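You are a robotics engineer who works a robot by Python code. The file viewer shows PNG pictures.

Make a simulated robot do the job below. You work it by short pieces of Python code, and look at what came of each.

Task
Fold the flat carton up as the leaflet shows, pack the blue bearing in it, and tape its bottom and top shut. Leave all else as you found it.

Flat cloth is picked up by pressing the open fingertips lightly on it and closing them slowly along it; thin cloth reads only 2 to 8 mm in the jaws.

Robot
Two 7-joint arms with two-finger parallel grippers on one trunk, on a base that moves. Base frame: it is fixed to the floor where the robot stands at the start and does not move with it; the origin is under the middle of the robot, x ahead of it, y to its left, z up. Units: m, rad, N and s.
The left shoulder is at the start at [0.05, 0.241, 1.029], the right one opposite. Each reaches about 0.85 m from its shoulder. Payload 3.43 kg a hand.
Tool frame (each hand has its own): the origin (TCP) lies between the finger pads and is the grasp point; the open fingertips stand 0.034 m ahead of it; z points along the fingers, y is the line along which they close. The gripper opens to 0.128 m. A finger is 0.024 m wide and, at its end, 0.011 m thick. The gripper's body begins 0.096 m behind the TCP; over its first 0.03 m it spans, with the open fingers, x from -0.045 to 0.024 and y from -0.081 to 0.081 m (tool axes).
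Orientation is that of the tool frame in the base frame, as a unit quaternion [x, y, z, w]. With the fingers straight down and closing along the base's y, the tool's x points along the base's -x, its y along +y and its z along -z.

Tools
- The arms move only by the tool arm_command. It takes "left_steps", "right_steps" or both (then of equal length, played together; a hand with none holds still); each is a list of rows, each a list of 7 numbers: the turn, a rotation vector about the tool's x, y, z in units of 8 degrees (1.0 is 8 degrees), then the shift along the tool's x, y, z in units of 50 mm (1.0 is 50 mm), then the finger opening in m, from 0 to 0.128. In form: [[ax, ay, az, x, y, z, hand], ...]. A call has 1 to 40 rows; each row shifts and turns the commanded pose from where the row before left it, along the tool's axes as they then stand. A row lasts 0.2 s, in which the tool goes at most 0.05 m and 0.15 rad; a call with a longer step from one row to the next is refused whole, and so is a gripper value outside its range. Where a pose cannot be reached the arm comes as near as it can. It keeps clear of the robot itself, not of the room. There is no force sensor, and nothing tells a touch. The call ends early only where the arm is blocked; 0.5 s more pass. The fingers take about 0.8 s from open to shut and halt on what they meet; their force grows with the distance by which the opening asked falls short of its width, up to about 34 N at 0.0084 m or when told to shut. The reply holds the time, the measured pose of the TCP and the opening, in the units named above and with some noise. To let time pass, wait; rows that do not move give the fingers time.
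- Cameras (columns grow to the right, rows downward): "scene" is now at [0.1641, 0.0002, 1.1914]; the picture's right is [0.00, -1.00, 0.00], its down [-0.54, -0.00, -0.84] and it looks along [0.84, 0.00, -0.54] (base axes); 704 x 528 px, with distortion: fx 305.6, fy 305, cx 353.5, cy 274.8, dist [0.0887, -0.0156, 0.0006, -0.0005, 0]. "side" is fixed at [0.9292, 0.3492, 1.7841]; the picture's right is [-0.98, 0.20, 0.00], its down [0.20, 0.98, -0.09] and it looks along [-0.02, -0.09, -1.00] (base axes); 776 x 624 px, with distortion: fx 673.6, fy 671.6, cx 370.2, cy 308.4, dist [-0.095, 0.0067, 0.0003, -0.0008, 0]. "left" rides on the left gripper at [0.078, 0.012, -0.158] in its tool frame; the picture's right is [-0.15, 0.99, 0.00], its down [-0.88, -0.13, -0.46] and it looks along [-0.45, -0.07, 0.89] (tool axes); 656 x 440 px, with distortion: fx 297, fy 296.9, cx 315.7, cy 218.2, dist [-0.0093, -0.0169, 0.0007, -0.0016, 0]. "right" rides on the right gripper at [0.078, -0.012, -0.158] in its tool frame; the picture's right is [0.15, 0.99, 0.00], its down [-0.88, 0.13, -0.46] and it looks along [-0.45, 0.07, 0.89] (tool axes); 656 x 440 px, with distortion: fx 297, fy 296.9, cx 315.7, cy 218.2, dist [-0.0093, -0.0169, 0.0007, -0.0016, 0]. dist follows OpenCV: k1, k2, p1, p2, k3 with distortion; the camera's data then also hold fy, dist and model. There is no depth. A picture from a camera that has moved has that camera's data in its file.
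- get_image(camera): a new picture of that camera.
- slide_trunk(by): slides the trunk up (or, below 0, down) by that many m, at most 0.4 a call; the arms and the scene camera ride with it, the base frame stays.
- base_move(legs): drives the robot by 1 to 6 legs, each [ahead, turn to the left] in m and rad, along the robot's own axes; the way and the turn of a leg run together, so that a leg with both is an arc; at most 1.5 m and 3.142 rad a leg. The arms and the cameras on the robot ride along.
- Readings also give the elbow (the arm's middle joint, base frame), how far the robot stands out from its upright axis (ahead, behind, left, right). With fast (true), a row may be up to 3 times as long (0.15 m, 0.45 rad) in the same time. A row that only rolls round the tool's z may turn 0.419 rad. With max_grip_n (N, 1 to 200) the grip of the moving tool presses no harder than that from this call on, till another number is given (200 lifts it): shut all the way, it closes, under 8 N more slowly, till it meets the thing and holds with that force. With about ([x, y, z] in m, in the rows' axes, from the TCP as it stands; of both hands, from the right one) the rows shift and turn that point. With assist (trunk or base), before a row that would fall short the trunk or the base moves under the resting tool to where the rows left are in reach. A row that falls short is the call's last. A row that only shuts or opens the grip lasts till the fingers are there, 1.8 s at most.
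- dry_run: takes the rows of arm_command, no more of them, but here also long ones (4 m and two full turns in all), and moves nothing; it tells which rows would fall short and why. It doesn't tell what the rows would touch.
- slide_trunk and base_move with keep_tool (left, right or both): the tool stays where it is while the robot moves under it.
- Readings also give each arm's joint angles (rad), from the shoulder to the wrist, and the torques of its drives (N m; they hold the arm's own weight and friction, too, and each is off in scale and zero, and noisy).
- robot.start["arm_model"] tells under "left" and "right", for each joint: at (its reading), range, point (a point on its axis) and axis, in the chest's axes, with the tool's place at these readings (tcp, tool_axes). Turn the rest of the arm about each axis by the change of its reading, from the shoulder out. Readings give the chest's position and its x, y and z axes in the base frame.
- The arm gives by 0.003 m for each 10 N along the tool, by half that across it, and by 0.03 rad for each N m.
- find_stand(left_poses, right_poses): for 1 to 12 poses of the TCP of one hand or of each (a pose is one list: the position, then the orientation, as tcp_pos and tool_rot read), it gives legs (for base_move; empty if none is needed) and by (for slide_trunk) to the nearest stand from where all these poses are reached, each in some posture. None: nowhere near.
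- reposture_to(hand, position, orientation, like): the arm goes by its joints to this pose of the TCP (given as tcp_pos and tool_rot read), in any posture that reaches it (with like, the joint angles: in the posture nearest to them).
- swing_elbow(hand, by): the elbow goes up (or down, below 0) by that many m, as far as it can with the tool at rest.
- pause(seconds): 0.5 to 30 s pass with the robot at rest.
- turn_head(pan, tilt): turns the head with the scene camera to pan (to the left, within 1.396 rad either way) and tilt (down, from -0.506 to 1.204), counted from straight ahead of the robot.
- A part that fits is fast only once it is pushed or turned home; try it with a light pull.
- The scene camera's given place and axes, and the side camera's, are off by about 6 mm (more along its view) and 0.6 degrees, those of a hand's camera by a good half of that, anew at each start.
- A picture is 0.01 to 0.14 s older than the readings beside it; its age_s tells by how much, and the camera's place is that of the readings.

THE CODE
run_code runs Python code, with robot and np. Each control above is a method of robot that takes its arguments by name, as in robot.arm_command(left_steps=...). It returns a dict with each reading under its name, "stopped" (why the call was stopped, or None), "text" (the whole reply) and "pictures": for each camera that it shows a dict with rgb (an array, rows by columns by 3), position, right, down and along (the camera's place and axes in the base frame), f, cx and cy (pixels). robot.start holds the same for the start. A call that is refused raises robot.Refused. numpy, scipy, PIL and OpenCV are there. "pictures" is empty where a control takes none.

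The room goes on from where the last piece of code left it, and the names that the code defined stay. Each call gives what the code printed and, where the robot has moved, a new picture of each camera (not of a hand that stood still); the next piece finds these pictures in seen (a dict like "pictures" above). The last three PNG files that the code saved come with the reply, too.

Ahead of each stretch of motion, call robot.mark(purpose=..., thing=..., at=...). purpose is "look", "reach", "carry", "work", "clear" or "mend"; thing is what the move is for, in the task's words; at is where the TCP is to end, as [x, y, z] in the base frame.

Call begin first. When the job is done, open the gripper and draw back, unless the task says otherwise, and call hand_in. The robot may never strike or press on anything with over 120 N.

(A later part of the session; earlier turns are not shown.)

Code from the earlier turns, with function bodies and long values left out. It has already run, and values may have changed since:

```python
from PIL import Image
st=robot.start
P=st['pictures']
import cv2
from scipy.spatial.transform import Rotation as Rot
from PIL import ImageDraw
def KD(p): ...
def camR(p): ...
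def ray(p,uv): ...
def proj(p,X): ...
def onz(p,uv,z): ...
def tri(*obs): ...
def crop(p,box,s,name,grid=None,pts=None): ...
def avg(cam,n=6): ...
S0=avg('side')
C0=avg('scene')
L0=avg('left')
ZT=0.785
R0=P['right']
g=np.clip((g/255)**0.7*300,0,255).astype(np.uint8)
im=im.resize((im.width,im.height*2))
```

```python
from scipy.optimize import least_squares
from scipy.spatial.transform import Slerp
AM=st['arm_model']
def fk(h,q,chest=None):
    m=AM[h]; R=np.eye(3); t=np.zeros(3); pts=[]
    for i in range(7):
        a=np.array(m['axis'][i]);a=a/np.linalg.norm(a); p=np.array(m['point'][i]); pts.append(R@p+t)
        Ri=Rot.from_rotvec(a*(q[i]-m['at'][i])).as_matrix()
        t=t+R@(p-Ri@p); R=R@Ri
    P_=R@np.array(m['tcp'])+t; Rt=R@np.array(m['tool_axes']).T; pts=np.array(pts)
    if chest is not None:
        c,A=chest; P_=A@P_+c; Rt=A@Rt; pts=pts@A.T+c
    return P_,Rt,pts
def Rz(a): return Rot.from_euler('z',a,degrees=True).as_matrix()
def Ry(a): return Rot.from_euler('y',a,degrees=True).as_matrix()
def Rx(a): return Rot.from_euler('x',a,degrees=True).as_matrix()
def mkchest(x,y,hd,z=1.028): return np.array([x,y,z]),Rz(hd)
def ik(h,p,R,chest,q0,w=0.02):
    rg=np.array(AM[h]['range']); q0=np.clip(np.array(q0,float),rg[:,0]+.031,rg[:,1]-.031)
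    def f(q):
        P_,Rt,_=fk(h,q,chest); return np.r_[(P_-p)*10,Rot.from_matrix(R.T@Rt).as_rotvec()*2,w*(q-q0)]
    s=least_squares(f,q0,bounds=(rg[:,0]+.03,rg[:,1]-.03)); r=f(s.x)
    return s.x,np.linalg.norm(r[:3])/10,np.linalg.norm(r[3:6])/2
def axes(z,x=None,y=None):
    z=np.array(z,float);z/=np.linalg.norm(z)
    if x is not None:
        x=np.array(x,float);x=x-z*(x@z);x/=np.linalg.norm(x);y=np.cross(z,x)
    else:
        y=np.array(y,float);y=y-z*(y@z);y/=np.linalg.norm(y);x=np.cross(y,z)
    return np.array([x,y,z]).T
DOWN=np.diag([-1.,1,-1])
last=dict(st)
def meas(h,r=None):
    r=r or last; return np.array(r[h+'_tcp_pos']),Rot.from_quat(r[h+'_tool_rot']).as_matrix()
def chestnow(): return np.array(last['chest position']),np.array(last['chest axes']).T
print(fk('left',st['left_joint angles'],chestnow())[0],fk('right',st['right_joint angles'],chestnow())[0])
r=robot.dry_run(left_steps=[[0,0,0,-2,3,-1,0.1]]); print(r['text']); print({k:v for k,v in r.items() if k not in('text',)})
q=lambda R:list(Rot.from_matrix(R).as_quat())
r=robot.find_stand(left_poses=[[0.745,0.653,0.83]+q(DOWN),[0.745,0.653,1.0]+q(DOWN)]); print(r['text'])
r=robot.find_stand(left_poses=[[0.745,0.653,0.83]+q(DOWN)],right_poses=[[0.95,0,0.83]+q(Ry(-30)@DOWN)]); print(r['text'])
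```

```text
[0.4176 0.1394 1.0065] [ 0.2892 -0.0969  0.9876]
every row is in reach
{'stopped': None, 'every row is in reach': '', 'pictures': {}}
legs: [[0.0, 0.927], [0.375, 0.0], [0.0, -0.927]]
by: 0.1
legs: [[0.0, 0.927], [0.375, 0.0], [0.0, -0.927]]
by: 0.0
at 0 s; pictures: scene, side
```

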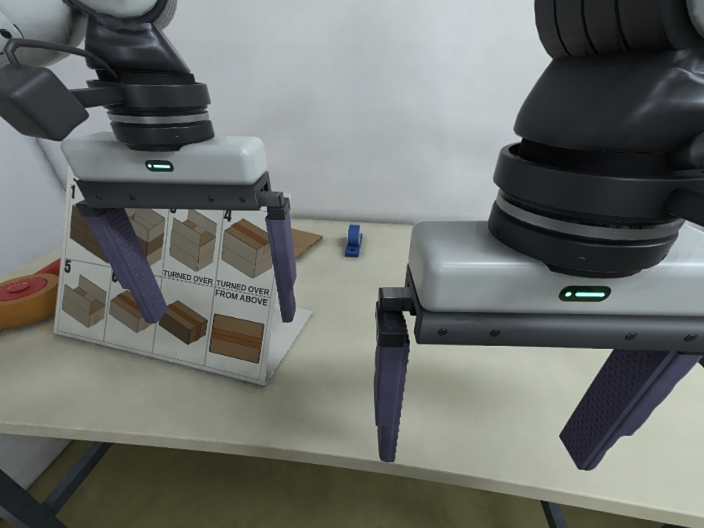

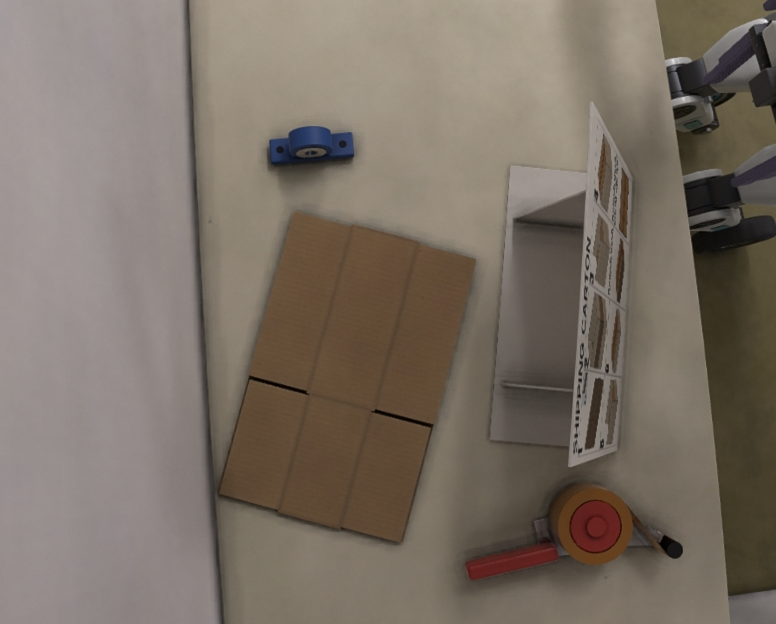

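```python
from scipy.interpolate import PchipInterpolator
cmd={h:[*meas(h,st),0.128] for h in('left','right')}
def upd(r):
    global last
    if 'left_tcp_pos' in r: last=r
    return r
def sync(*hs):
    for h in hs or ('left','right'):
        p,R=meas(h); cmd[h][0]=p; cmd[h][1]=R
def rdiff(A,B): return Rot.from_matrix(A.T@B).as_rotvec()
def path(start,wps,v=0.035,w=0.12,n=None,ease=True):
    """flowing path through waypoints (p,R,opening); None keeps the value"""
    W=[list(start)]
    for x in wps:
        x=list(x)+[None]*(3-len(x)); W.append([W[-1][i] if x[i] is None else (np.array(x[i],float) if i<2 else x[i]) for i in range(3)])
    d=[max(np.linalg.norm(b[0]-a[0])/v,np.linalg.norm(rdiff(a[1],b[1]))/w,1e-3) for a,b in zip(W,W[1:])]
    s=np.r_[0,np.cumsum(d)]; ps=np.array([x[0] for x in W])
    fp=PchipInterpolator(s,ps,axis=0) if len(W)>2 else (lambda t:ps[0]+(ps[1]-ps[0])*t/s[-1])
    sl=Slerp(s,Rot.from_matrix(np.array([x[1] for x in W])))
    def gen(n):
        if ease and n>3:
            vel=np.minimum(1,np.minimum((np.arange(n)+.7)/2,(n-np.arange(n)-.3)/2))
        else: vel=np.ones(n)
        ts=np.clip(np.cumsum(vel)/vel.sum()*s[-1],0,s[-1])
        return [[np.array(fp(t)),sl(t).as_matrix(),float(np.interp(t,s,[x[2] for x in W]))] for t in ts]
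    if n: return gen(n)
    n=max(1,int(np.ceil(s[-1]+(1.5 if ease and s[-1]>2.5 else 0))))
    while True:
        o=gen(n); oo=[list(start)]+o
        if all(np.linalg.norm(b[0]-a[0])<0.049 and np.linalg.norm(rdiff(a[1],b[1]))<0.148 for a,b in zip(oo,oo[1:])): return o
        n+=1
def torows(start,pth):
    rows=[];p,R=start[0],start[1]
    for P_,R_,g in pth:
        rows.append([*map(float,rdiff(R,R_)/np.radians(8)),*map(float,R.T@(P_-p)/0.05),float(np.clip(g,0,0.128))]);p,R=P_,R_
    return rows
def pad(pl):
    n=max(len(x) for x in pl.values()); return {h:list(x)+[x[-1]]*(n-len(x)) for h,x in pl.items()},n
def report(hs=('left','right')):
    for h in hs:
        p,R=meas(h); print(h,'p',p,'err mm',np.round((p-cmd[h][0])*1000,1),'rot err',np.round(np.degrees(Rot.from_matrix(R@cmd[h][1].T).as_rotvec()),1),'open',last[h+'_opening'],'\n   q',last[h+'_joint angles'],'elbow',last[h+'_elbow'],'tau',last[h+'_joint torques'])
def run(left=None,right=None,quiet=False,**kw):
    pl,n=pad({h:x for h,x in(('left',left),('right',right)) if x})
    for i in range(0,n,40):
        r=upd(robot.arm_command(**{h+'_steps':torows(cmd[h],x[i:i+40]) for h,x in pl.items()},**kw))
        for h,x in pl.items(): cmd[h]=list(x[i:i+40][-1])
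        if r['stopped']:
            print('STOPPED',r['stopped']); print(r['text']); report(pl); sync(*pl); raise RuntimeError('stopped')
    if not quiet: print('t',last['t'],'chest',last['chest position']); report(pl)
    return r
def dry(left=None,right=None):
    pl,n=pad({h:x for h,x in(('left',left),('right',right)) if x})
    k=int(np.ceil(n/40)); idx=sorted(set(list(range(k-1,n,k))+[n-1]))
    t=robot.dry_run(**{h+'_steps':torows(cmd[h],[x[i] for i in idx]) for h,x in pl.items()})['text']; print('dry',n,'rows:',t); return t.startswith('every row')
def both(lw=None,rw=None,**kw):
    ws={h:x for h,x in(('left',lw),('right',rw)) if x}
    n=max(len(path(cmd[h],x,**kw)) for h,x in ws.items()); kw=dict(kw,n=n)
    return {h:path(cmd[h],x,**kw) for h,x in ws.items()}
def mark(purpose,thing,at): robot.mark(purpose=purpose,thing=thing,at=[float(x) for x in at])
def sim(h,pth,chest=None,q0=None,every=3,show=True):
    chest=chest or chestnow(); q=np.array(q0 if q0 is not None else last[h+'_joint angles']); out=[]
    for i,(p,R,g) in enumerate(pth):
        q,e,er=ik(h,p,R,chest,q); pts=fk(h,q,chest)[2]; out.append((q,pts))
        if show and (i%every==0 or i==len(pth)-1 or e>.003): print(i,np.round(q,2),'err %.3f %.2f'%(e,er),'elbow',np.round(pts[3],2),'wrist',np.round(pts[5],2))
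    return out
pl=both([([0.32,0.42,1.04],DOWN)],[([0.33,-0.30,1.0],Ry(-25)@DOWN,0.08)])
sim('left',pl['left']);sim('right',pl['right'])
if dry(**pl):
    mark('look','leaflet',[0.32,0.42,1.04]); run(**pl)
    C1=avg('scene'); crop(C1,(40,150,330,400),5,'a.png')
```

```text
0 [ 1.93  0.6  -1.33  1.7   1.94 -1.95  1.2 ] err 0.000 0.00 elbow [0.3  0.4  1.13] wrist [0.41 0.15 1.24]
3 [ 2.04  0.87 -1.41  1.83  2.02 -1.98  1.08] err 0.000 0.00 elbow [0.24 0.47 1.13] wrist [0.38 0.23 1.25]
6 [ 2.39  1.12 -1.77  1.87  2.09 -1.98  0.83] err 0.000 0.00 elbow [0.16 0.51 1.14] wrist [0.35 0.32 1.26]
9 [ 2.94  1.21 -2.37  1.82  2.09 -1.98  0.53] err 0.010 0.00 elbow [0.09 0.53 1.14] wrist [0.33 0.41 1.27]
10 [ 2.94  1.22 -2.39  1.79  2.07 -1.98  0.5 ] err 0.018 0.00 elbow [0.09 0.53 1.14] wrist [0.34 0.41 1.27]
0 [ 1.92  0.56 -1.2   2.1  -1.03  1.87 -1.46] err 0.000 0.00 elbow [ 0.3  -0.39  1.13] wrist [ 0.29 -0.1   1.23]
3 [ 1.92  0.78 -1.14  2.23 -1.09  1.91 -1.57] err 0.000 0.00 elbow [ 0.27 -0.45  1.12] wrist [ 0.27 -0.17  1.23]
6 [ 1.89  1.04 -1.07  2.33 -1.17  1.94 -1.77] err 0.000 0.00 elbow [ 0.21 -0.5   1.09] wrist [ 0.25 -0.23  1.22]
9 [ 1.85  1.31 -1.01  2.37 -1.28  1.89 -2.04] err 0.000 0.00 elbow [ 0.14 -0.54  1.07] wrist [ 0.23 -0.29  1.22]
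10 [ 1.85  1.34 -1.01  2.37 -1.29  1.88 -2.08] err 0.000 0.00 elbow [ 0.13 -0.54  1.06] wrist [ 0.23 -0.3   1.21]
dry 11 rows: left hand would fall short: row 11 (row 11: joint 1, 6 at its end (1 is at the shoulder); short by 0.013 m and 0.0 rad; another posture of the arm reaches the last pose; with assist the robot looks for a place from which the rows are in reach)
at 0 s; pictures: scene, side
```

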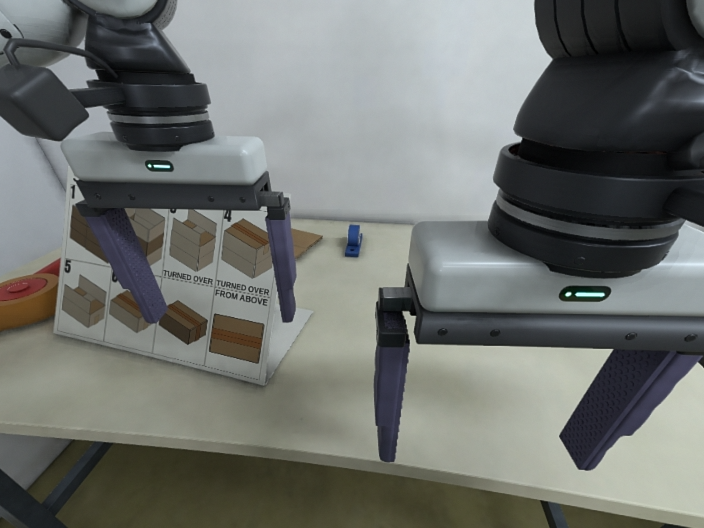

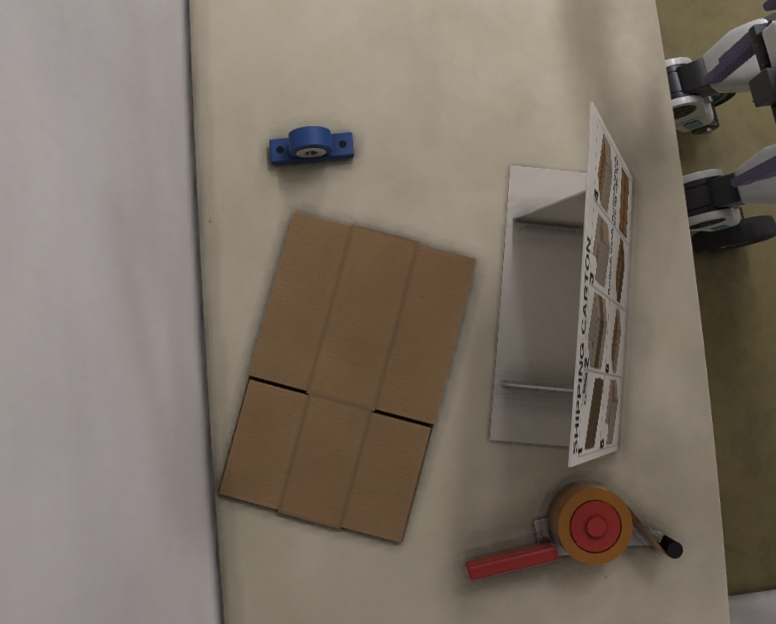

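```python
pl=both([([0.38,0.43,1.03],Ry(-25)@DOWN,0.07)],[([0.38,-0.30,1.0],Ry(-30)@DOWN,0.08)])
sim('left',pl['left'],every=5);sim('right',pl['right'],every=5)
if dry(**pl):
    mark('look','leaflet',[0.38,0.43,1.03]); r=run(**pl); print(r['text'])
    C1=avg('scene'); crop(C1,(40,150,330,400),5,'a.png')
```

```text
0 [ 1.93  0.61 -1.33  1.71  1.93 -1.94  1.2 ] err 0.000 0.00 elbow [0.3  0.4  1.12] wrist [0.41 0.15 1.24]
5 [ 1.95  1.17 -1.23  1.99  1.8  -1.95  0.87] err 0.000 0.00 elbow [0.18 0.52 1.09] wrist [0.33 0.32 1.25]
9 [ 1.96  1.5  -1.19  1.98  1.7  -1.88  0.5 ] err 0.000 0.00 elbow [0.08 0.55 1.05] wrist [0.28 0.43 1.24]
0 [ 1.92  0.56 -1.2   2.1  -1.03  1.87 -1.46] err 0.000 0.00 elbow [ 0.3  -0.39  1.13] wrist [ 0.29 -0.11  1.23]
5 [ 1.88  0.99 -1.11  2.27 -1.28  1.91 -1.81] err 0.000 0.00 elbow [ 0.22 -0.49  1.09] wrist [ 0.27 -0.22  1.22]
9 [ 1.81  1.31 -1.08  2.31 -1.47  1.78 -2.14] err 0.000 0.00 elbow [ 0.14 -0.54  1.06] wrist [ 0.26 -0.3   1.2 ]
dry 10 rows: every row is in reach
t 2.9 chest [-0.0002, 0.0003, 1.0284]
left p [0.3809 0.4298 1.0295] err mm [ 0.9 -0.2 -0.5] rot err [-0.1  0.   0.1] open 0.0697 
   q [2.14, 1.508, -1.382, 1.984, 1.712, -1.861, 0.501] elbow [0.0827, 0.5478, 1.0519] tau [3.61, -5.11, 4.58, -1.57, -0.38, 0.37, 0.03]
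right p [ 0.3808 -0.2998  0.9986] err mm [ 0.8  0.2 -1.4] rot err [-0.1 -0.1 -0.3] open 0.0851 
   q [1.963, 1.325, -1.251, 2.32, -1.463, 1.733, -2.142] elbow [0.1346, -0.5371, 1.071] tau [4.74, -2.27, 5.99, -2.24, -0.5, -0.57, -0.09]
t: 2.9
left_tcp_pos: [0.3809, 0.4298, 1.0295]
left_tool_rot: [-0.001, 0.976, -0.001, 0.216]
left_opening: 0.0697
left_joint angles: [2.14, 1.508, -1.382, 1.984, 1.712, -1.861, 0.501]
left_joint torques: [3.61, -5.11, 4.58, -1.57, -0.38, 0.37, 0.03]
left_elbow: [0.0827, 0.5478, 1.0519]
right_tcp_pos: [0.3808, -0.2998, 0.9986]
right_tool_rot: [0.002, 0.966, -0.001, 0.26]
right_opening: 0.0851
right_joint angles: [1.963, 1.325, -1.251, 2.32, -1.463, 1.733, -2.142]
right_joint torques: [4.74, -2.27, 5.99, -2.24, -0.5, -0.57, -0.09]
right_elbow: [0.1346, -0.5371, 1.071]
left joints allow a turn about the tool's z of: [3.491, -2.443]
right joints allow a turn about the tool's z of: [5.061, -0.873]
trunk travel left (down, up): [-0.2, 0.201]
robot x, y, heading: [-0.0024, -0.0015, -0.001]
stands out: [0.408, 0.28, 0.609, 0.601]
chest position: [-0.0002, 0.0003, 1.0284]
chest axes: [[1.0, 0.0, 0.0], [0.0, 1.0, 0.0], [0.0, 0.0, 1.0]]
head pan, tilt: [0.002, 0.574]
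at 3 s; pictures: scene, right, left, side, a.png
```

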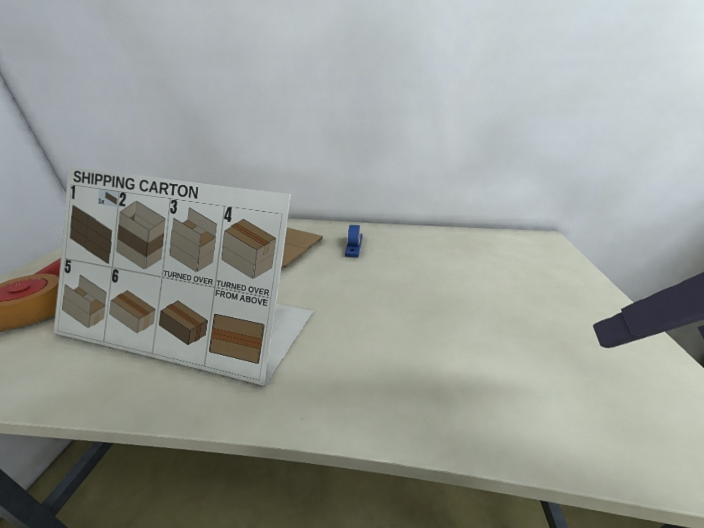

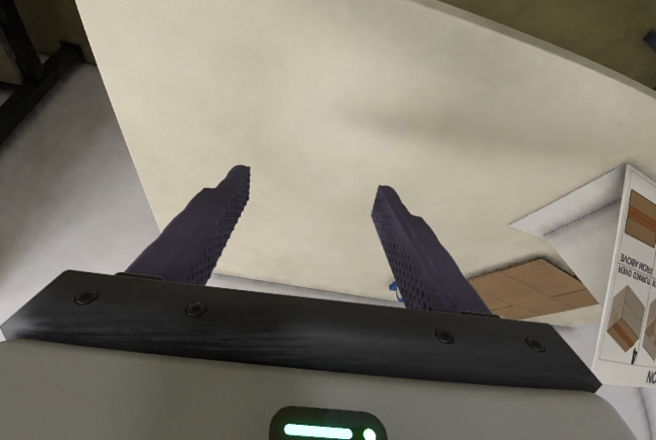

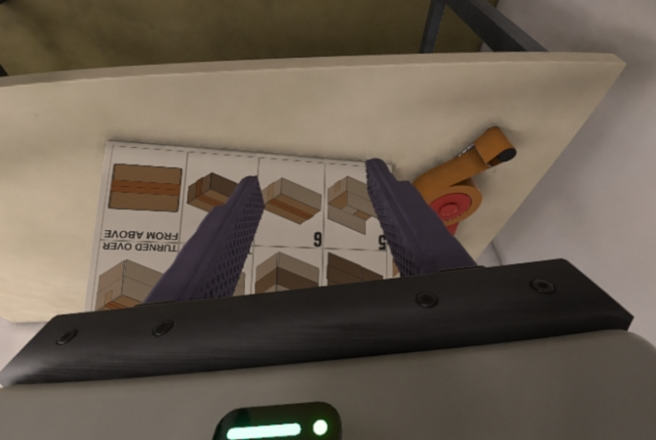

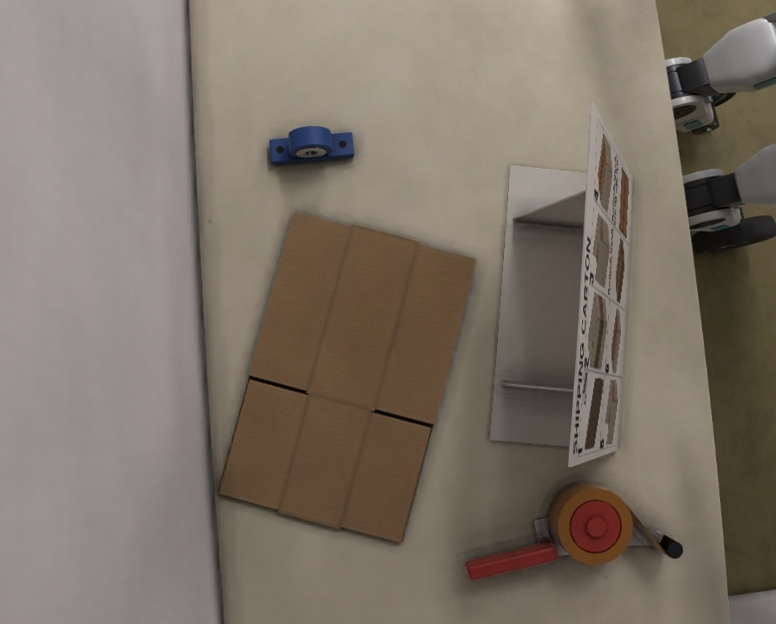

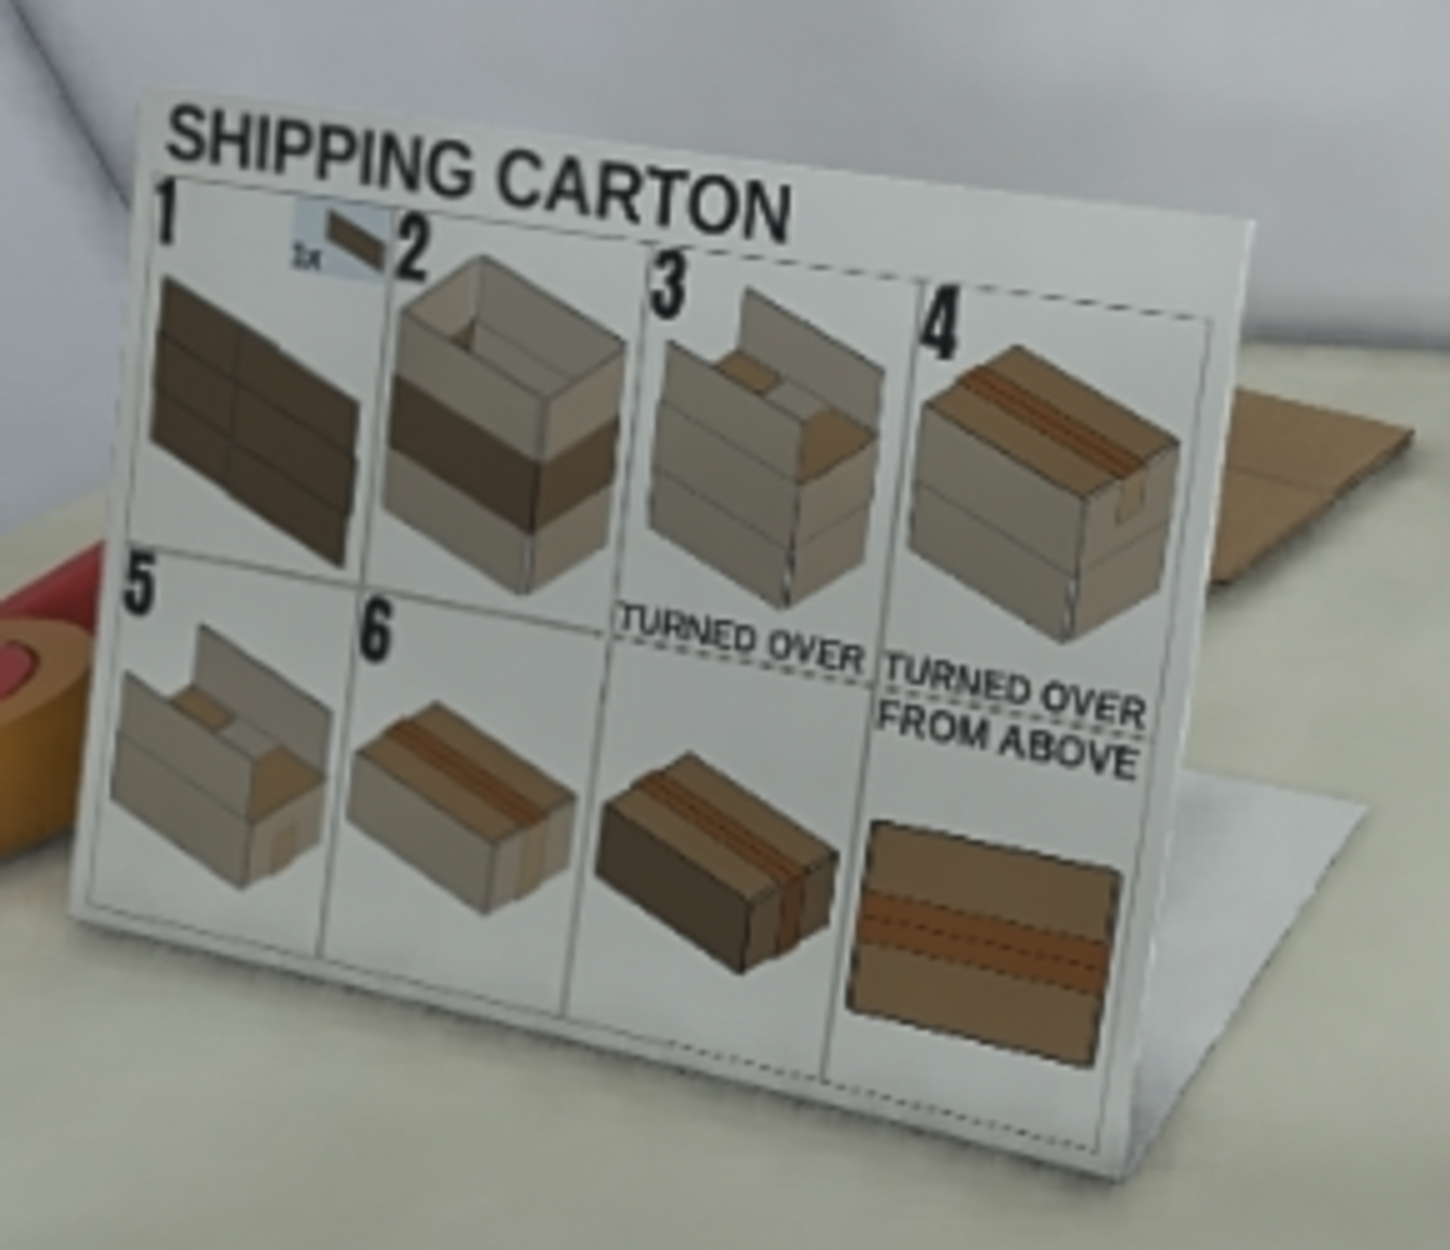

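```python
L1=avg('left');R1=avg('right')
for uv in [(558,231),(704,366),(630,298)]: print(onz(C1,uv,ZT))
print(onz(R1,(75,0),ZT),onz(R1,(160,228),ZT),onz(L1,(627,62),ZT))
crop(L1,(400,110,540,250),9,'a.png',10)
crop(R1,(380,220,620,330),6,'b.png',10)
crop(C1,(270,215,380,275),12,'c.png',10)
```

```text
[ 1.0379 -0.6153  0.785 ]
[ 0.5274 -0.5557  0.785 ]
[ 0.7049 -0.5768  0.785 ]
[ 0.3806 -0.5503  0.785 ] [ 0.8294 -0.6034  0.785 ] [0.4522 0.8405 0.785 ]
at 3 s; pictures: a.png, b.png, c.png
```

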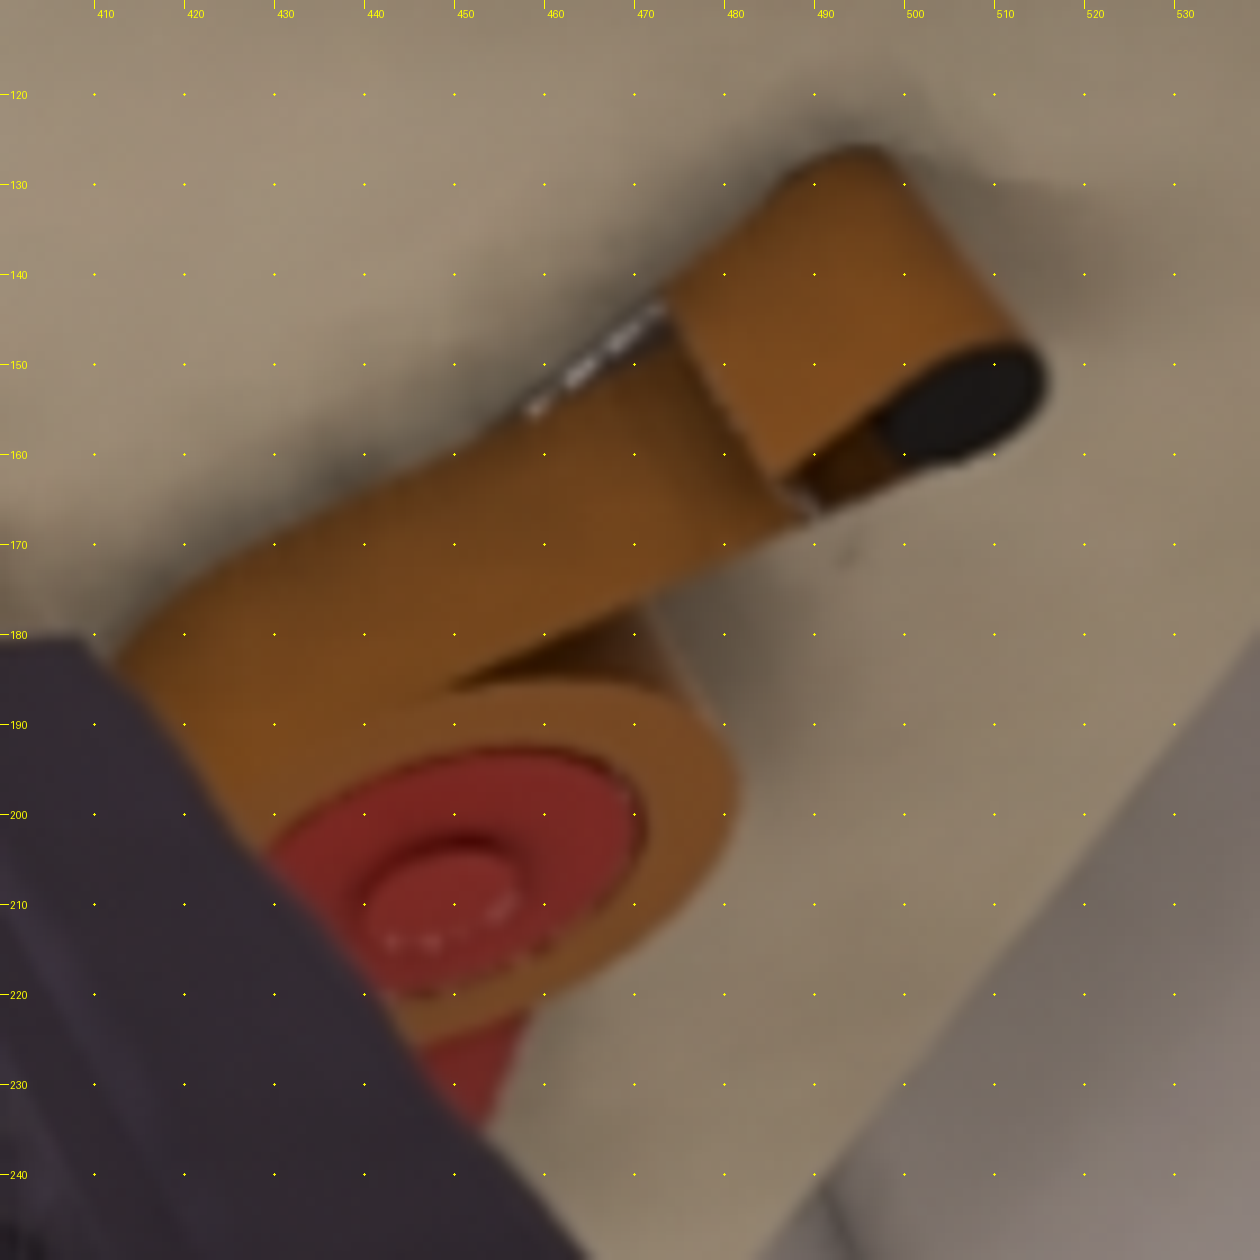

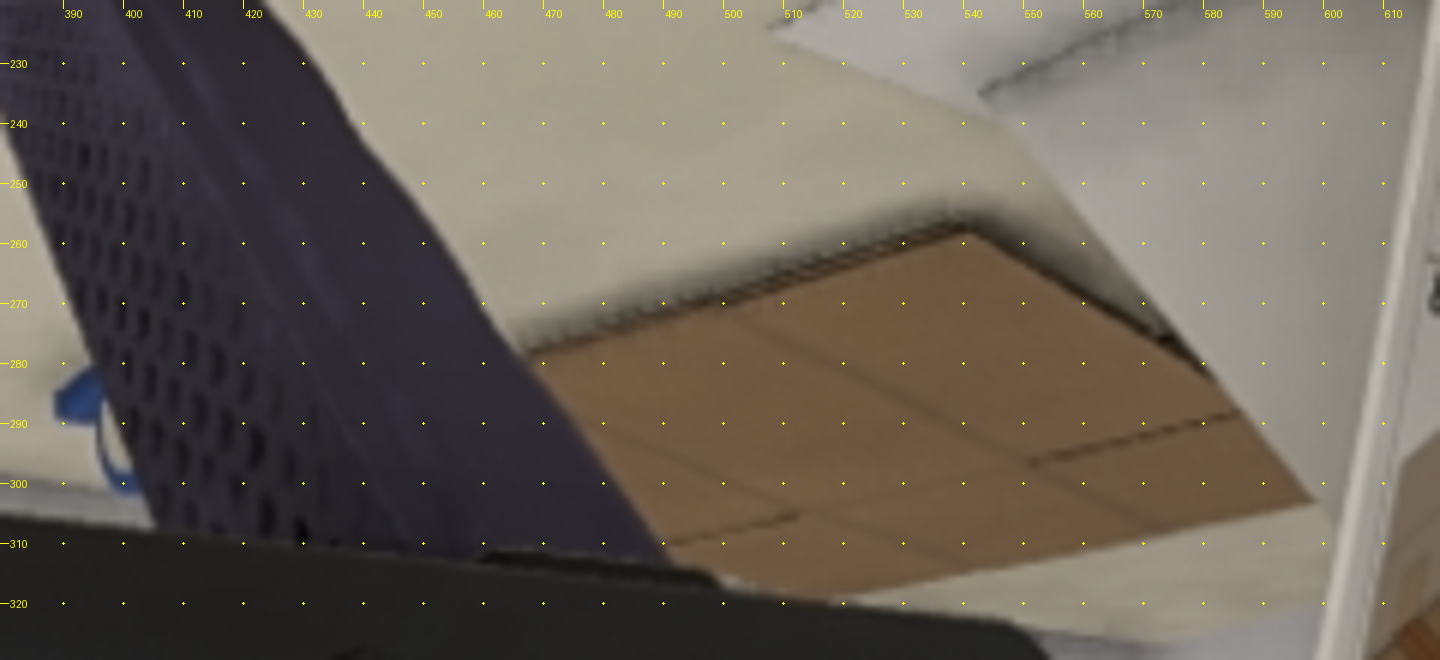

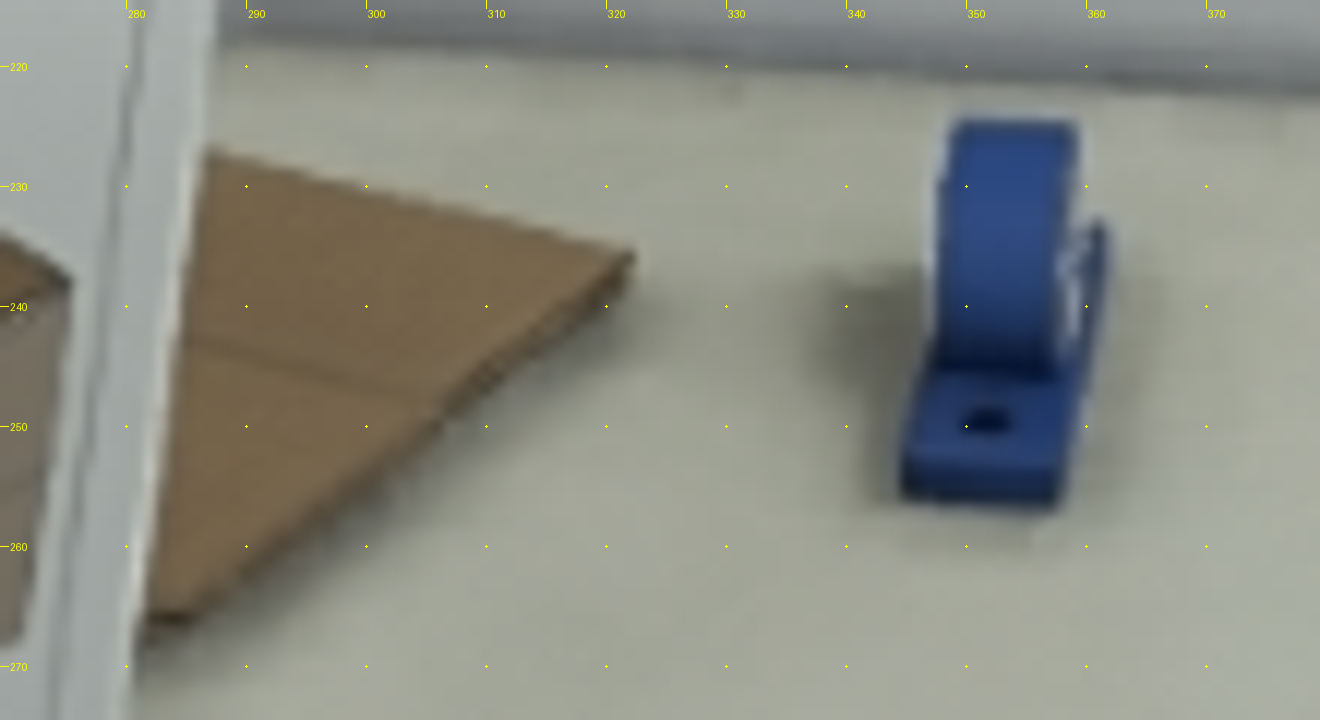

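```python
TA=-6.95; TO=np.array([0.365,0,0]); TR=Rz(TA)
def T(u,v,h=0.): return TO+TR@np.array([u,v,0])+[0,0,ZT+h]
def toT(p): x=TR.T@(np.array(p,float)-TO); x[2]-=ZT; return x
print('right edge',toT([1.0379,-0.6153,ZT]),toT([0.5274,-0.5557,ZT]),toT([0.3806,-0.5503,ZT]),toT([0.8294,-0.6034,ZT]))
print('black frame',onz(R1,(75,48),0.03),onz(R1,(0,110),0.03))
def lean(yaw,tilt,roll=0): return Rz(yaw)@Ry(-tilt)@DOWN@Rz(roll)   # fingers lean toward heading yaw, camera underneath
LF=[np.array(x) for x in ([0.469,0.137,0.787],[0.616,0.096,1.045],[0.738,0.494,1.045],[0.592,0.539,0.787])]
LFP=np.array([LF[0]*(1-a)*(1-b)+LF[1]*a*(1-b)+LF[2]*a*b+LF[3]*(1-a)*b for a in np.linspace(0,1,14) for b in np.linspace(0,1,18)])
def segd(a,b,X):
    t=np.clip((X-a)@(b-a)/((b-a)@(b-a)),0,1); return np.linalg.norm(X-a-t[:,None]*(b-a),axis=1).min()
def clear(pts,p): return round(min(segd(pts[1],pts[3],LFP),segd(pts[3],pts[5],LFP),segd(pts[5],p,LFP)),3)
ax0=np.array([1.0596,0.5442])-np.array([0.8667,0.1508]); yaw0=np.degrees(np.arctan2(ax0[1],ax0[0])); print('carton axis',yaw0,np.linalg.norm(ax0))
a0=np.array([np.cos(np.radians(yaw0)),np.sin(np.radians(yaw0)),0]); Amid=np.array([0.8667,0.1508,0.793])
for (x,y,hd) in [(0.15,0.03,20),(0.15,0.04,25),(0.16,0.05,30),(0.16,0.0,35)]:
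    ch=mkchest(x,y,hd); print(x,y,hd,toT([x,y,0])[:2]); q=last['right_joint angles']
    for nm,p,R in [('bear',np.array([0.95,0,0.83]),lean(-6,30)),('place',T(.07,-.42,.045),lean(-50,30))]+[('drag%.2f'%d,Amid+a0*d-lean(yaw0,40)[:,2]*.034,lean(yaw0,40)) for d in(.05,.09,.13)]+[('mid',T(.35,-.1,.04),lean(78,25)),('end',T(.3,-.5,.04),lean(83,5))]:
        q,e,er=ik('right',p,R,ch,q); pts=fk('right',q,ch)[2]; print('  ',nm,np.round(q,2),'%.3f'%e,'elb',np.round(pts[3],2),'clear',clear(pts,p))
```

```text
right edge [ 0.7424 -0.5294 -0.    ] [ 0.2284 -0.532  -0.    ] [ 0.0821 -0.5444 -0.    ] [ 0.534  -0.5428 -0.    ]
black frame [ 0.913  -1.2181  0.03  ] [ 1.278 -1.778  0.03 ]
carton axis 63.879410586477185 0.43814834245949175
0.15 0.03 20 [-0.2171  0.0038]
   bear [ 1.59  0.37 -1.61  0.72 -1.93  1.21 -2.27] 0.000 elb [ 0.59 -0.17  1.03] clear 0.196
   place [ 1.96  2.54 -1.46  2.48 -1.83  1.98 -2.09] 0.046 elb [ 0.13 -0.44  0.94] clear 0.411
   drag0.05 [ 1.68  0.44 -1.91  1.16 -1.57  0.6  -2.97] 0.017 elb [ 0.59 -0.19  1.05] clear 0.148
   drag0.09 [ 1.64  0.32 -1.89  1.01 -1.57  0.59 -2.97] 0.022 elb [ 0.59 -0.15  1.04] clear 0.131
   drag0.13 [ 1.61  0.2  -1.89  0.85 -1.57  0.57 -2.97] 0.029 elb [ 0.58 -0.11  1.04] clear 0.113
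   mid [ 2.42  1.24 -2.54  2.18 -1.74  0.95 -2.97] 0.038 elb [ 0.46 -0.42  1.1 ] clear 0.263
   end [-0.51  2.45 -1.12  1.4  -2.83 -1.01 -2.51] 0.000 elb [ 0.46 -0.34  1.22] clear 0.411
0.15 0.04 25 [-0.2183  0.0137]
   bear [ 1.59  0.59 -1.6   0.94 -1.97  1.25 -2.18] 0.000 elb [ 0.61 -0.19  1.03] clear 0.206
   place [ 1.81  2.54 -1.45  2.48 -1.87  1.98 -1.96] 0.059 elb [ 0.16 -0.43  0.97] clear 0.384
   drag0.05 [ 1.71  0.61 -1.93  1.27 -1.57  0.6  -2.97] 0.014 elb [ 0.6  -0.19  1.06] clear 0.155
   drag0.09 [ 1.67  0.49 -1.91  1.13 -1.57  0.6  -2.97] 0.017 elb [ 0.61 -0.16  1.05] clear 0.141
   drag0.13 [ 1.64  0.37 -1.89  0.97 -1.57  0.59 -2.97] 0.022 elb [ 0.6  -0.12  1.04] clear 0.123
   mid [ 2.5   1.43 -2.54  2.22 -1.76  1.15 -2.97] 0.044 elb [ 0.47 -0.41  1.06] clear 0.245
   end [-0.41  2.37 -1.29  1.36 -2.83 -1.03 -2.56] 0.000 elb [ 0.47 -0.33  1.22] clear 0.384
0.16 0.05 30 [-0.2095  0.0248]
   bear [ 1.59  0.82 -1.58  1.18 -2.01  1.3  -2.1 ] 0.000 elb [ 0.63 -0.21  1.03] clear 0.215
   place [ 1.65  2.54 -1.5   2.48 -1.92  1.98 -1.8 ] 0.080 elb [ 0.21 -0.42  1.01] clear 0.35
   drag0.05 [ 1.75  0.79 -1.97  1.41 -1.58  0.61 -2.97] 0.010 elb [ 0.63 -0.2   1.06] clear 0.166
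   drag0.09 [ 1.71  0.68 -1.93  1.27 -1.57  0.62 -2.97] 0.012 elb [ 0.63 -0.16  1.06] clear 0.155
   drag0.13 [ 1.67  0.55 -1.9   1.12 -1.57  0.62 -2.97] 0.016 elb [ 0.63 -0.12  1.05] clear 0.14
   mid [-0.26  2.54 -0.66  1.96 -2.83 -0.65 -1.91] 0.003 elb [ 0.49 -0.26  1.26] clear 0.314
   end [-0.26  2.31 -1.51  1.34 -2.83 -1.04 -2.63] 0.000 elb [ 0.49 -0.32  1.21] clear 0.35
0.16 0.0 35 [-0.2035 -0.0248]
   bear [ 1.59  0.85 -1.59  1.2  -2.02  1.33 -2.02] 0.000 elb [ 0.65 -0.22  1.03] clear 0.222
   place [ 1.56  2.54 -1.49  2.48 -1.79  1.98 -1.66] 0.091 elb [ 0.25 -0.47  1.03] clear 0.366
   drag0.05 [ 1.72  0.81 -1.91  1.37 -1.58  0.65 -2.97] 0.007 elb [ 0.65 -0.21  1.05] clear 0.179
   drag0.09 [ 1.68  0.69 -1.88  1.22 -1.57  0.65 -2.97] 0.010 elb [ 0.65 -0.17  1.05] clear 0.167
   drag0.13 [ 1.65  0.56 -1.86  1.06 -1.57  0.64 -2.97] 0.014 elb [ 0.65 -0.13  1.04] clear 0.152
   mid [-0.19  2.54 -0.69  2.06 -2.83 -0.56 -1.85] 0.004 elb [ 0.5  -0.29  1.27] clear 0.314
   end [-0.17  2.39 -1.61  1.54 -2.83 -0.95 -2.64] 0.000 elb [ 0.5  -0.33  1.24] clear 0.366
at 3 s; pictures: none, as the robot has not moved
```

```python
ch=mkchest(0.155,0.025,20)
c0,A0=chestnow()
def ride(h,ch):
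    c0,A0=chestnow(); return [ch[1]@A0.T@(cmd[h][0]-c0)+ch[0],ch[1]@A0.T@cmd[h][1],cmd[h][2]]
s0=ride('right',ch); print(s0[0])
def tipdown(R,half=0.012):
    "offset from TCP to the lowest fingertip edge"
    return R[:,2]*0.034+R[:,0]*half*(-np.tanh(R[2,0]*20))
Rb=lean(-6.2,28,180); pb=np.array([0.9505,-0.0015,ZT+0.058])-np.array([0.012,0,0])
Rp=lean(-45,28,180); pp=T(.41,-.46,.058)
wp=[([0.72,-0.09,0.98],lean(7,29,90)),(pb-Rb[:,2]*.09,Rb),(pb,Rb),(pb+[0,0,.06],Rb),(pp+[0,0,.06],Rp),(pp,Rp),(pp-Rp[:,2]*.08,Rp)]
for u,v,yw,tl in [(None,None,yaw0,40),(.36,-.02,62,35),(.22,-.28,60,25),(.15,-.42,75,15),(.13,-.48,83,12)]:
    R=lean(yw,tl,180); c=Amid+a0*.08 if u is None else T(u,v,.008)
    if u is None: wp.append((c-tipdown(R)+[0,0,.08],R))
    wp.append((c-tipdown(R),R))
pth=path(s0,wp); o=sim('right',pth,ch,every=4)
print(min(clear(x[1],p[0]) for x,p in zip(o,pth)))
```

```text
[ 0.615  -0.1272  0.9996]
0 [ 1.97  1.32 -1.25  2.31 -1.46  1.74 -2.11] err 0.000 0.00 elbow [ 0.47 -0.43  1.07] wrist [ 0.51 -0.17  1.2 ]
4 [ 1.95  1.28 -1.28  2.27 -1.53  1.73 -1.69] err 0.000 0.00 elbow [ 0.48 -0.43  1.07] wrist [ 0.52 -0.16  1.2 ]
8 [ 1.92  1.22 -1.32  2.2  -1.61  1.73 -1.26] err 0.000 0.00 elbow [ 0.49 -0.41  1.08] wrist [ 0.54 -0.14  1.2 ]
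12 [ 1.89  1.14 -1.35  2.1  -1.68  1.72 -0.84] err 0.000 0.00 elbow [ 0.51 -0.39  1.08] wrist [ 0.57 -0.12  1.19]
16 [ 1.85  1.05 -1.37  1.97 -1.73  1.71 -0.44] err 0.000 0.00 elbow [ 0.53 -0.37  1.08] wrist [ 0.61 -0.1   1.19]
20 [ 1.81  0.93 -1.39  1.83 -1.82  1.69 -0.02] err 0.000 0.00 elbow [ 0.55 -0.34  1.08] wrist [ 0.64 -0.07  1.18]
24 [ 1.77  0.78 -1.4   1.62 -1.9   1.66  0.37] err 0.000 0.00 elbow [ 0.57 -0.3   1.08] wrist [ 0.68 -0.03  1.17]
28 [ 1.72  0.62 -1.4   1.35 -1.97  1.62  0.72] err 0.000 0.00 elbow [ 0.59 -0.25  1.07] wrist [ 0.73 -0.    1.15]
32 [ 1.67  0.47 -1.39  1.01 -2.02  1.53  0.97] err 0.000 0.00 elbow [ 0.59 -0.2   1.06] wrist [0.79 0.01 1.13]
36 [ 1.64  0.37 -1.4   0.74 -2.03  1.42  0.83] err 0.000 0.00 elbow [ 0.59 -0.17  1.05] wrist [0.83 0.01 1.11]
40 [ 1.64  0.58 -1.4   1.05 -2.05  1.53  1.04] err 0.000 0.00 elbow [ 0.59 -0.24  1.05] wrist [ 0.8  -0.03  1.11]
44 [ 1.62  1.07 -1.38  1.54 -2.01  1.63  1.17] err 0.000 0.00 elbow [ 0.53 -0.37  1.04] wrist [ 0.74 -0.17  1.11]
48 [ 1.62  1.53 -1.36  1.74 -1.96  1.6   1.07] err 0.000 0.00 elbow [ 0.42 -0.46  1.03] wrist [ 0.68 -0.33  1.11]
52 [ 1.63  1.75 -1.35  1.69 -1.96  1.57  0.97] err 0.000 0.00 elbow [ 0.36 -0.49  1.03] wrist [ 0.64 -0.42  1.11]
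56 [ 1.58  1.8  -1.45  1.74 -1.98  1.46  1.07] err 0.000 0.00 elbow [ 0.34 -0.49  1.03] wrist [ 0.63 -0.42  1.07]
60 [ 1.65  1.81 -1.33  1.94 -1.9   1.6   1.01] err 0.000 0.00 elbow [ 0.34 -0.49  1.03] wrist [ 0.6  -0.37  1.12]
64 [ 1.64  1.61 -1.34  2.06 -1.88  1.52  1.02] err 0.000 0.00 elbow [ 0.4  -0.47  1.03] wrist [ 0.61 -0.28  1.12]
68 [ 1.62  1.19 -1.37  1.93 -1.92  1.43  1.  ] err 0.000 0.00 elbow [ 0.5  -0.4   1.04] wrist [ 0.65 -0.15  1.11]
72 [ 1.61  0.76 -1.39  1.55 -1.93  1.27  0.74] err 0.000 0.00 elbow [ 0.58 -0.29  1.04] wrist [ 0.71 -0.03  1.1 ]
76 [ 1.59  0.38 -1.34  1.   -1.78  1.11  0.2 ] err 0.000 0.00 elbow [ 0.59 -0.17  1.04] wrist [0.78 0.06 1.09]
80 [ 1.6   0.08 -1.2   0.38 -1.57  1.12 -0.54] err 0.000 0.00 elbow [ 0.58 -0.08  1.04] wrist [0.83 0.07 1.09]
84 [ 1.44  0.21 -1.24  0.63 -1.62  1.01 -0.45] err 0.000 0.00 elbow [ 0.59 -0.12  0.99] wrist [0.82 0.06 1.01]
88 [ 1.35  0.71 -1.27  1.4  -1.69  1.05 -0.11] err 0.000 0.00 elbow [ 0.58 -0.28  0.98] wrist [ 0.75 -0.04  1.01]
92 [ 1.27  1.24 -1.24  1.92 -1.6   1.03 -0.08] err 0.000 0.00 elbow [ 0.49 -0.41  1.  ] wrist [ 0.67 -0.17  1.02]
96 [ 1.23  1.67 -1.25  2.16 -1.42  1.01 -0.26] err 0.000 0.00 elbow [ 0.38 -0.48  1.04] wrist [ 0.6  -0.27  1.03]
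100 [ 1.28  2.09 -1.34  2.26 -1.22  1.06 -0.6 ] err 0.000 0.00 elbow [ 0.26 -0.49  1.07] wrist [ 0.53 -0.36  1.04]
104 [ 1.32  2.37 -1.41  2.17 -1.13  1.28 -1.09] err 0.000 0.00 elbow [ 0.17 -0.47  1.08] wrist [ 0.47 -0.44  1.05]
108 [ 1.33  2.48 -1.45  1.95 -1.19  1.48 -1.62] err 0.000 0.00 elbow [ 0.14 -0.45  1.09] wrist [ 0.43 -0.53  1.06]
109 [ 1.33  2.48 -1.46  1.92 -1.19  1.49 -1.68] err 0.000 0.00 elbow [ 0.14 -0.45  1.09] wrist [ 0.43 -0.54  1.06]
0.133
at 3 s; pictures: none, as the robot has not moved
```

```python
def base(legs,**kw):
    r=upd(robot.base_move(legs=[[float(a),float(b)] for a,b in legs],**kw)); sync(); print('base',r['robot x, y, heading'],'T',toT(list(r['robot x, y, heading'][:2])+[0])[:2],'hd',round(np.degrees(r['robot x, y, heading'][2])-TA,1),'stopped',r['stopped'],'chest',r['chest position']); return r
mark('reach','blue bearing',pb-Rb[:,2]*.10)
r=base([[0.167,0.40]]); print(last['chest axes'])
pth=path(cmd['right'],[([0.75,-0.06,0.97],lean(8,29,90)),(pb-Rb[:,2]*.10,Rb,0.08)],w=0.14)
if dry(right=pth): run(right=pth)
```

```text
base [0.1639, 0.0308, 0.395] T [-0.2033  0.0062] hd 29.6 stopped None chest [0.1635, 0.0321, 1.029]
[[0.9234, 0.3838, -0.0002], [-0.3838, 0.9234, -0.0001], [0.0001, 0.0002, 1.0]]
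dry 28 rows: every row is in reach
t 10.7 chest [0.1649, 0.0323, 1.0303]
right p [0.8921 0.0052 0.9307] err mm [ 0.3  1.6 -0.6] rot err [ 0.1 -0.   0.2] open 0.08 
   q [1.648, 0.599, -1.339, 1.206, -2.046, 1.614, 1.037] elbow [0.6068, -0.2152, 1.0539] tau [11.54, -0.81, 7.39, 0.72, -0.54, -0.36, -0.05]
at 11 s; pictures: scene, right, left, side
```

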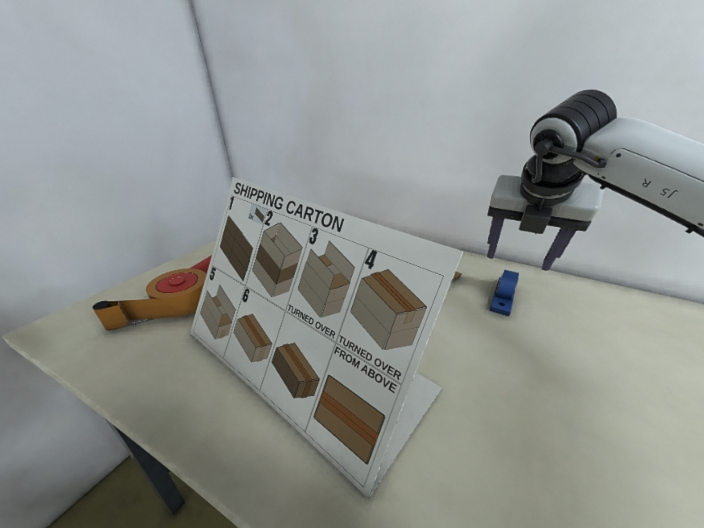

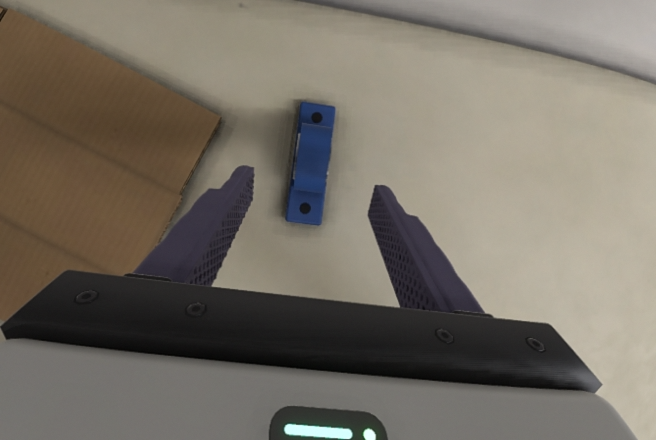

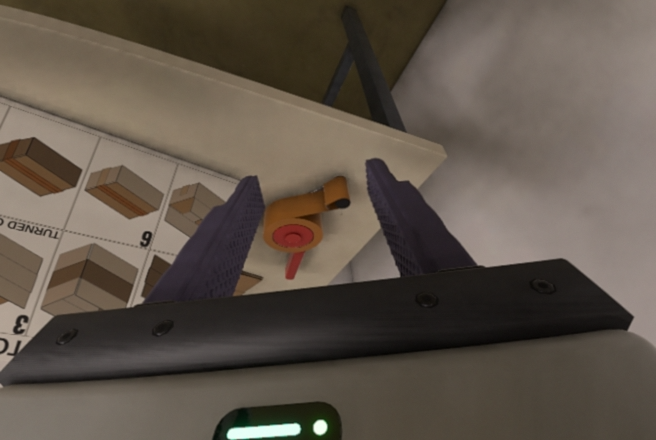

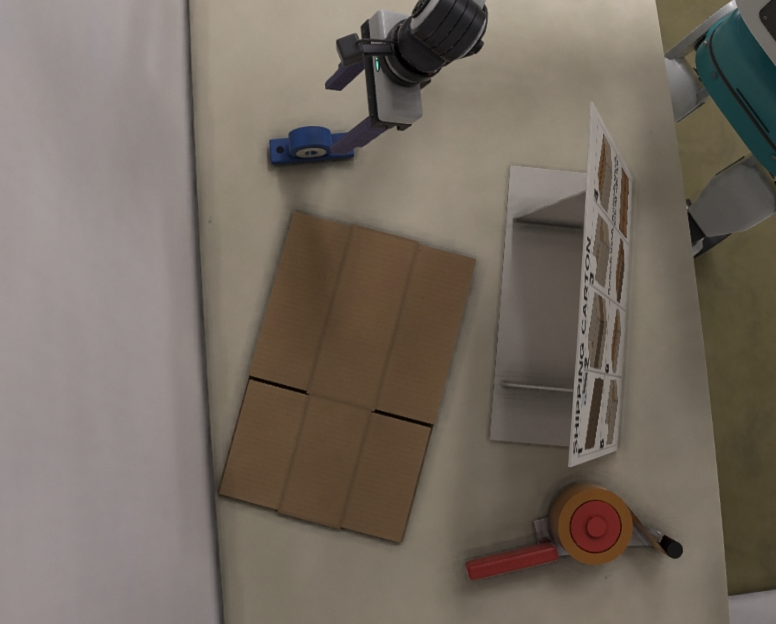

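```python
R2=avg('right');C2=avg('scene');L2=avg('left');S2=avg('side')
crop(R2,(130,80,360,260),6,'a.png',10)
crop(C2,(70,250,230,345),9,'b.png',10)
crop(S2,(310,0,500,170),6,'c.png',10)
for nm,a,b in [('near hole',(305,208),(342,143.3)),('far hole',(316.3,117.5),(279.3,149)),('A',(221,117),(293.5,211.5))]:
    print(nm,tri((R2,a),(S0,b)),onz(R2,a,0.80))
print(tri((R2,(305,208)),(C0,(351.7,249))),tri((R2,(221,117)),(C0,(322,235.5))))
```

```text
near hole (array([0.9019, 0.0081, 0.8097]), [0.0015, 0.0015]) [0.901  0.0082 0.8   ]
far hole (array([ 0.9959, -0.0026,  0.8044]), [0.0022, 0.0022]) [ 0.9957 -0.0014  0.8   ]
A (array([0.9929, 0.095 , 0.8012]), [0.0017, 0.0017]) [0.9917 0.096  0.8   ]
(array([0.9011, 0.0072, 0.7984]), [0.001, 0.001]) (array([0.9934, 0.0963, 0.7947]), [0.0011, 0.0011])
at 11 s; pictures: a.png, b.png, c.png
```

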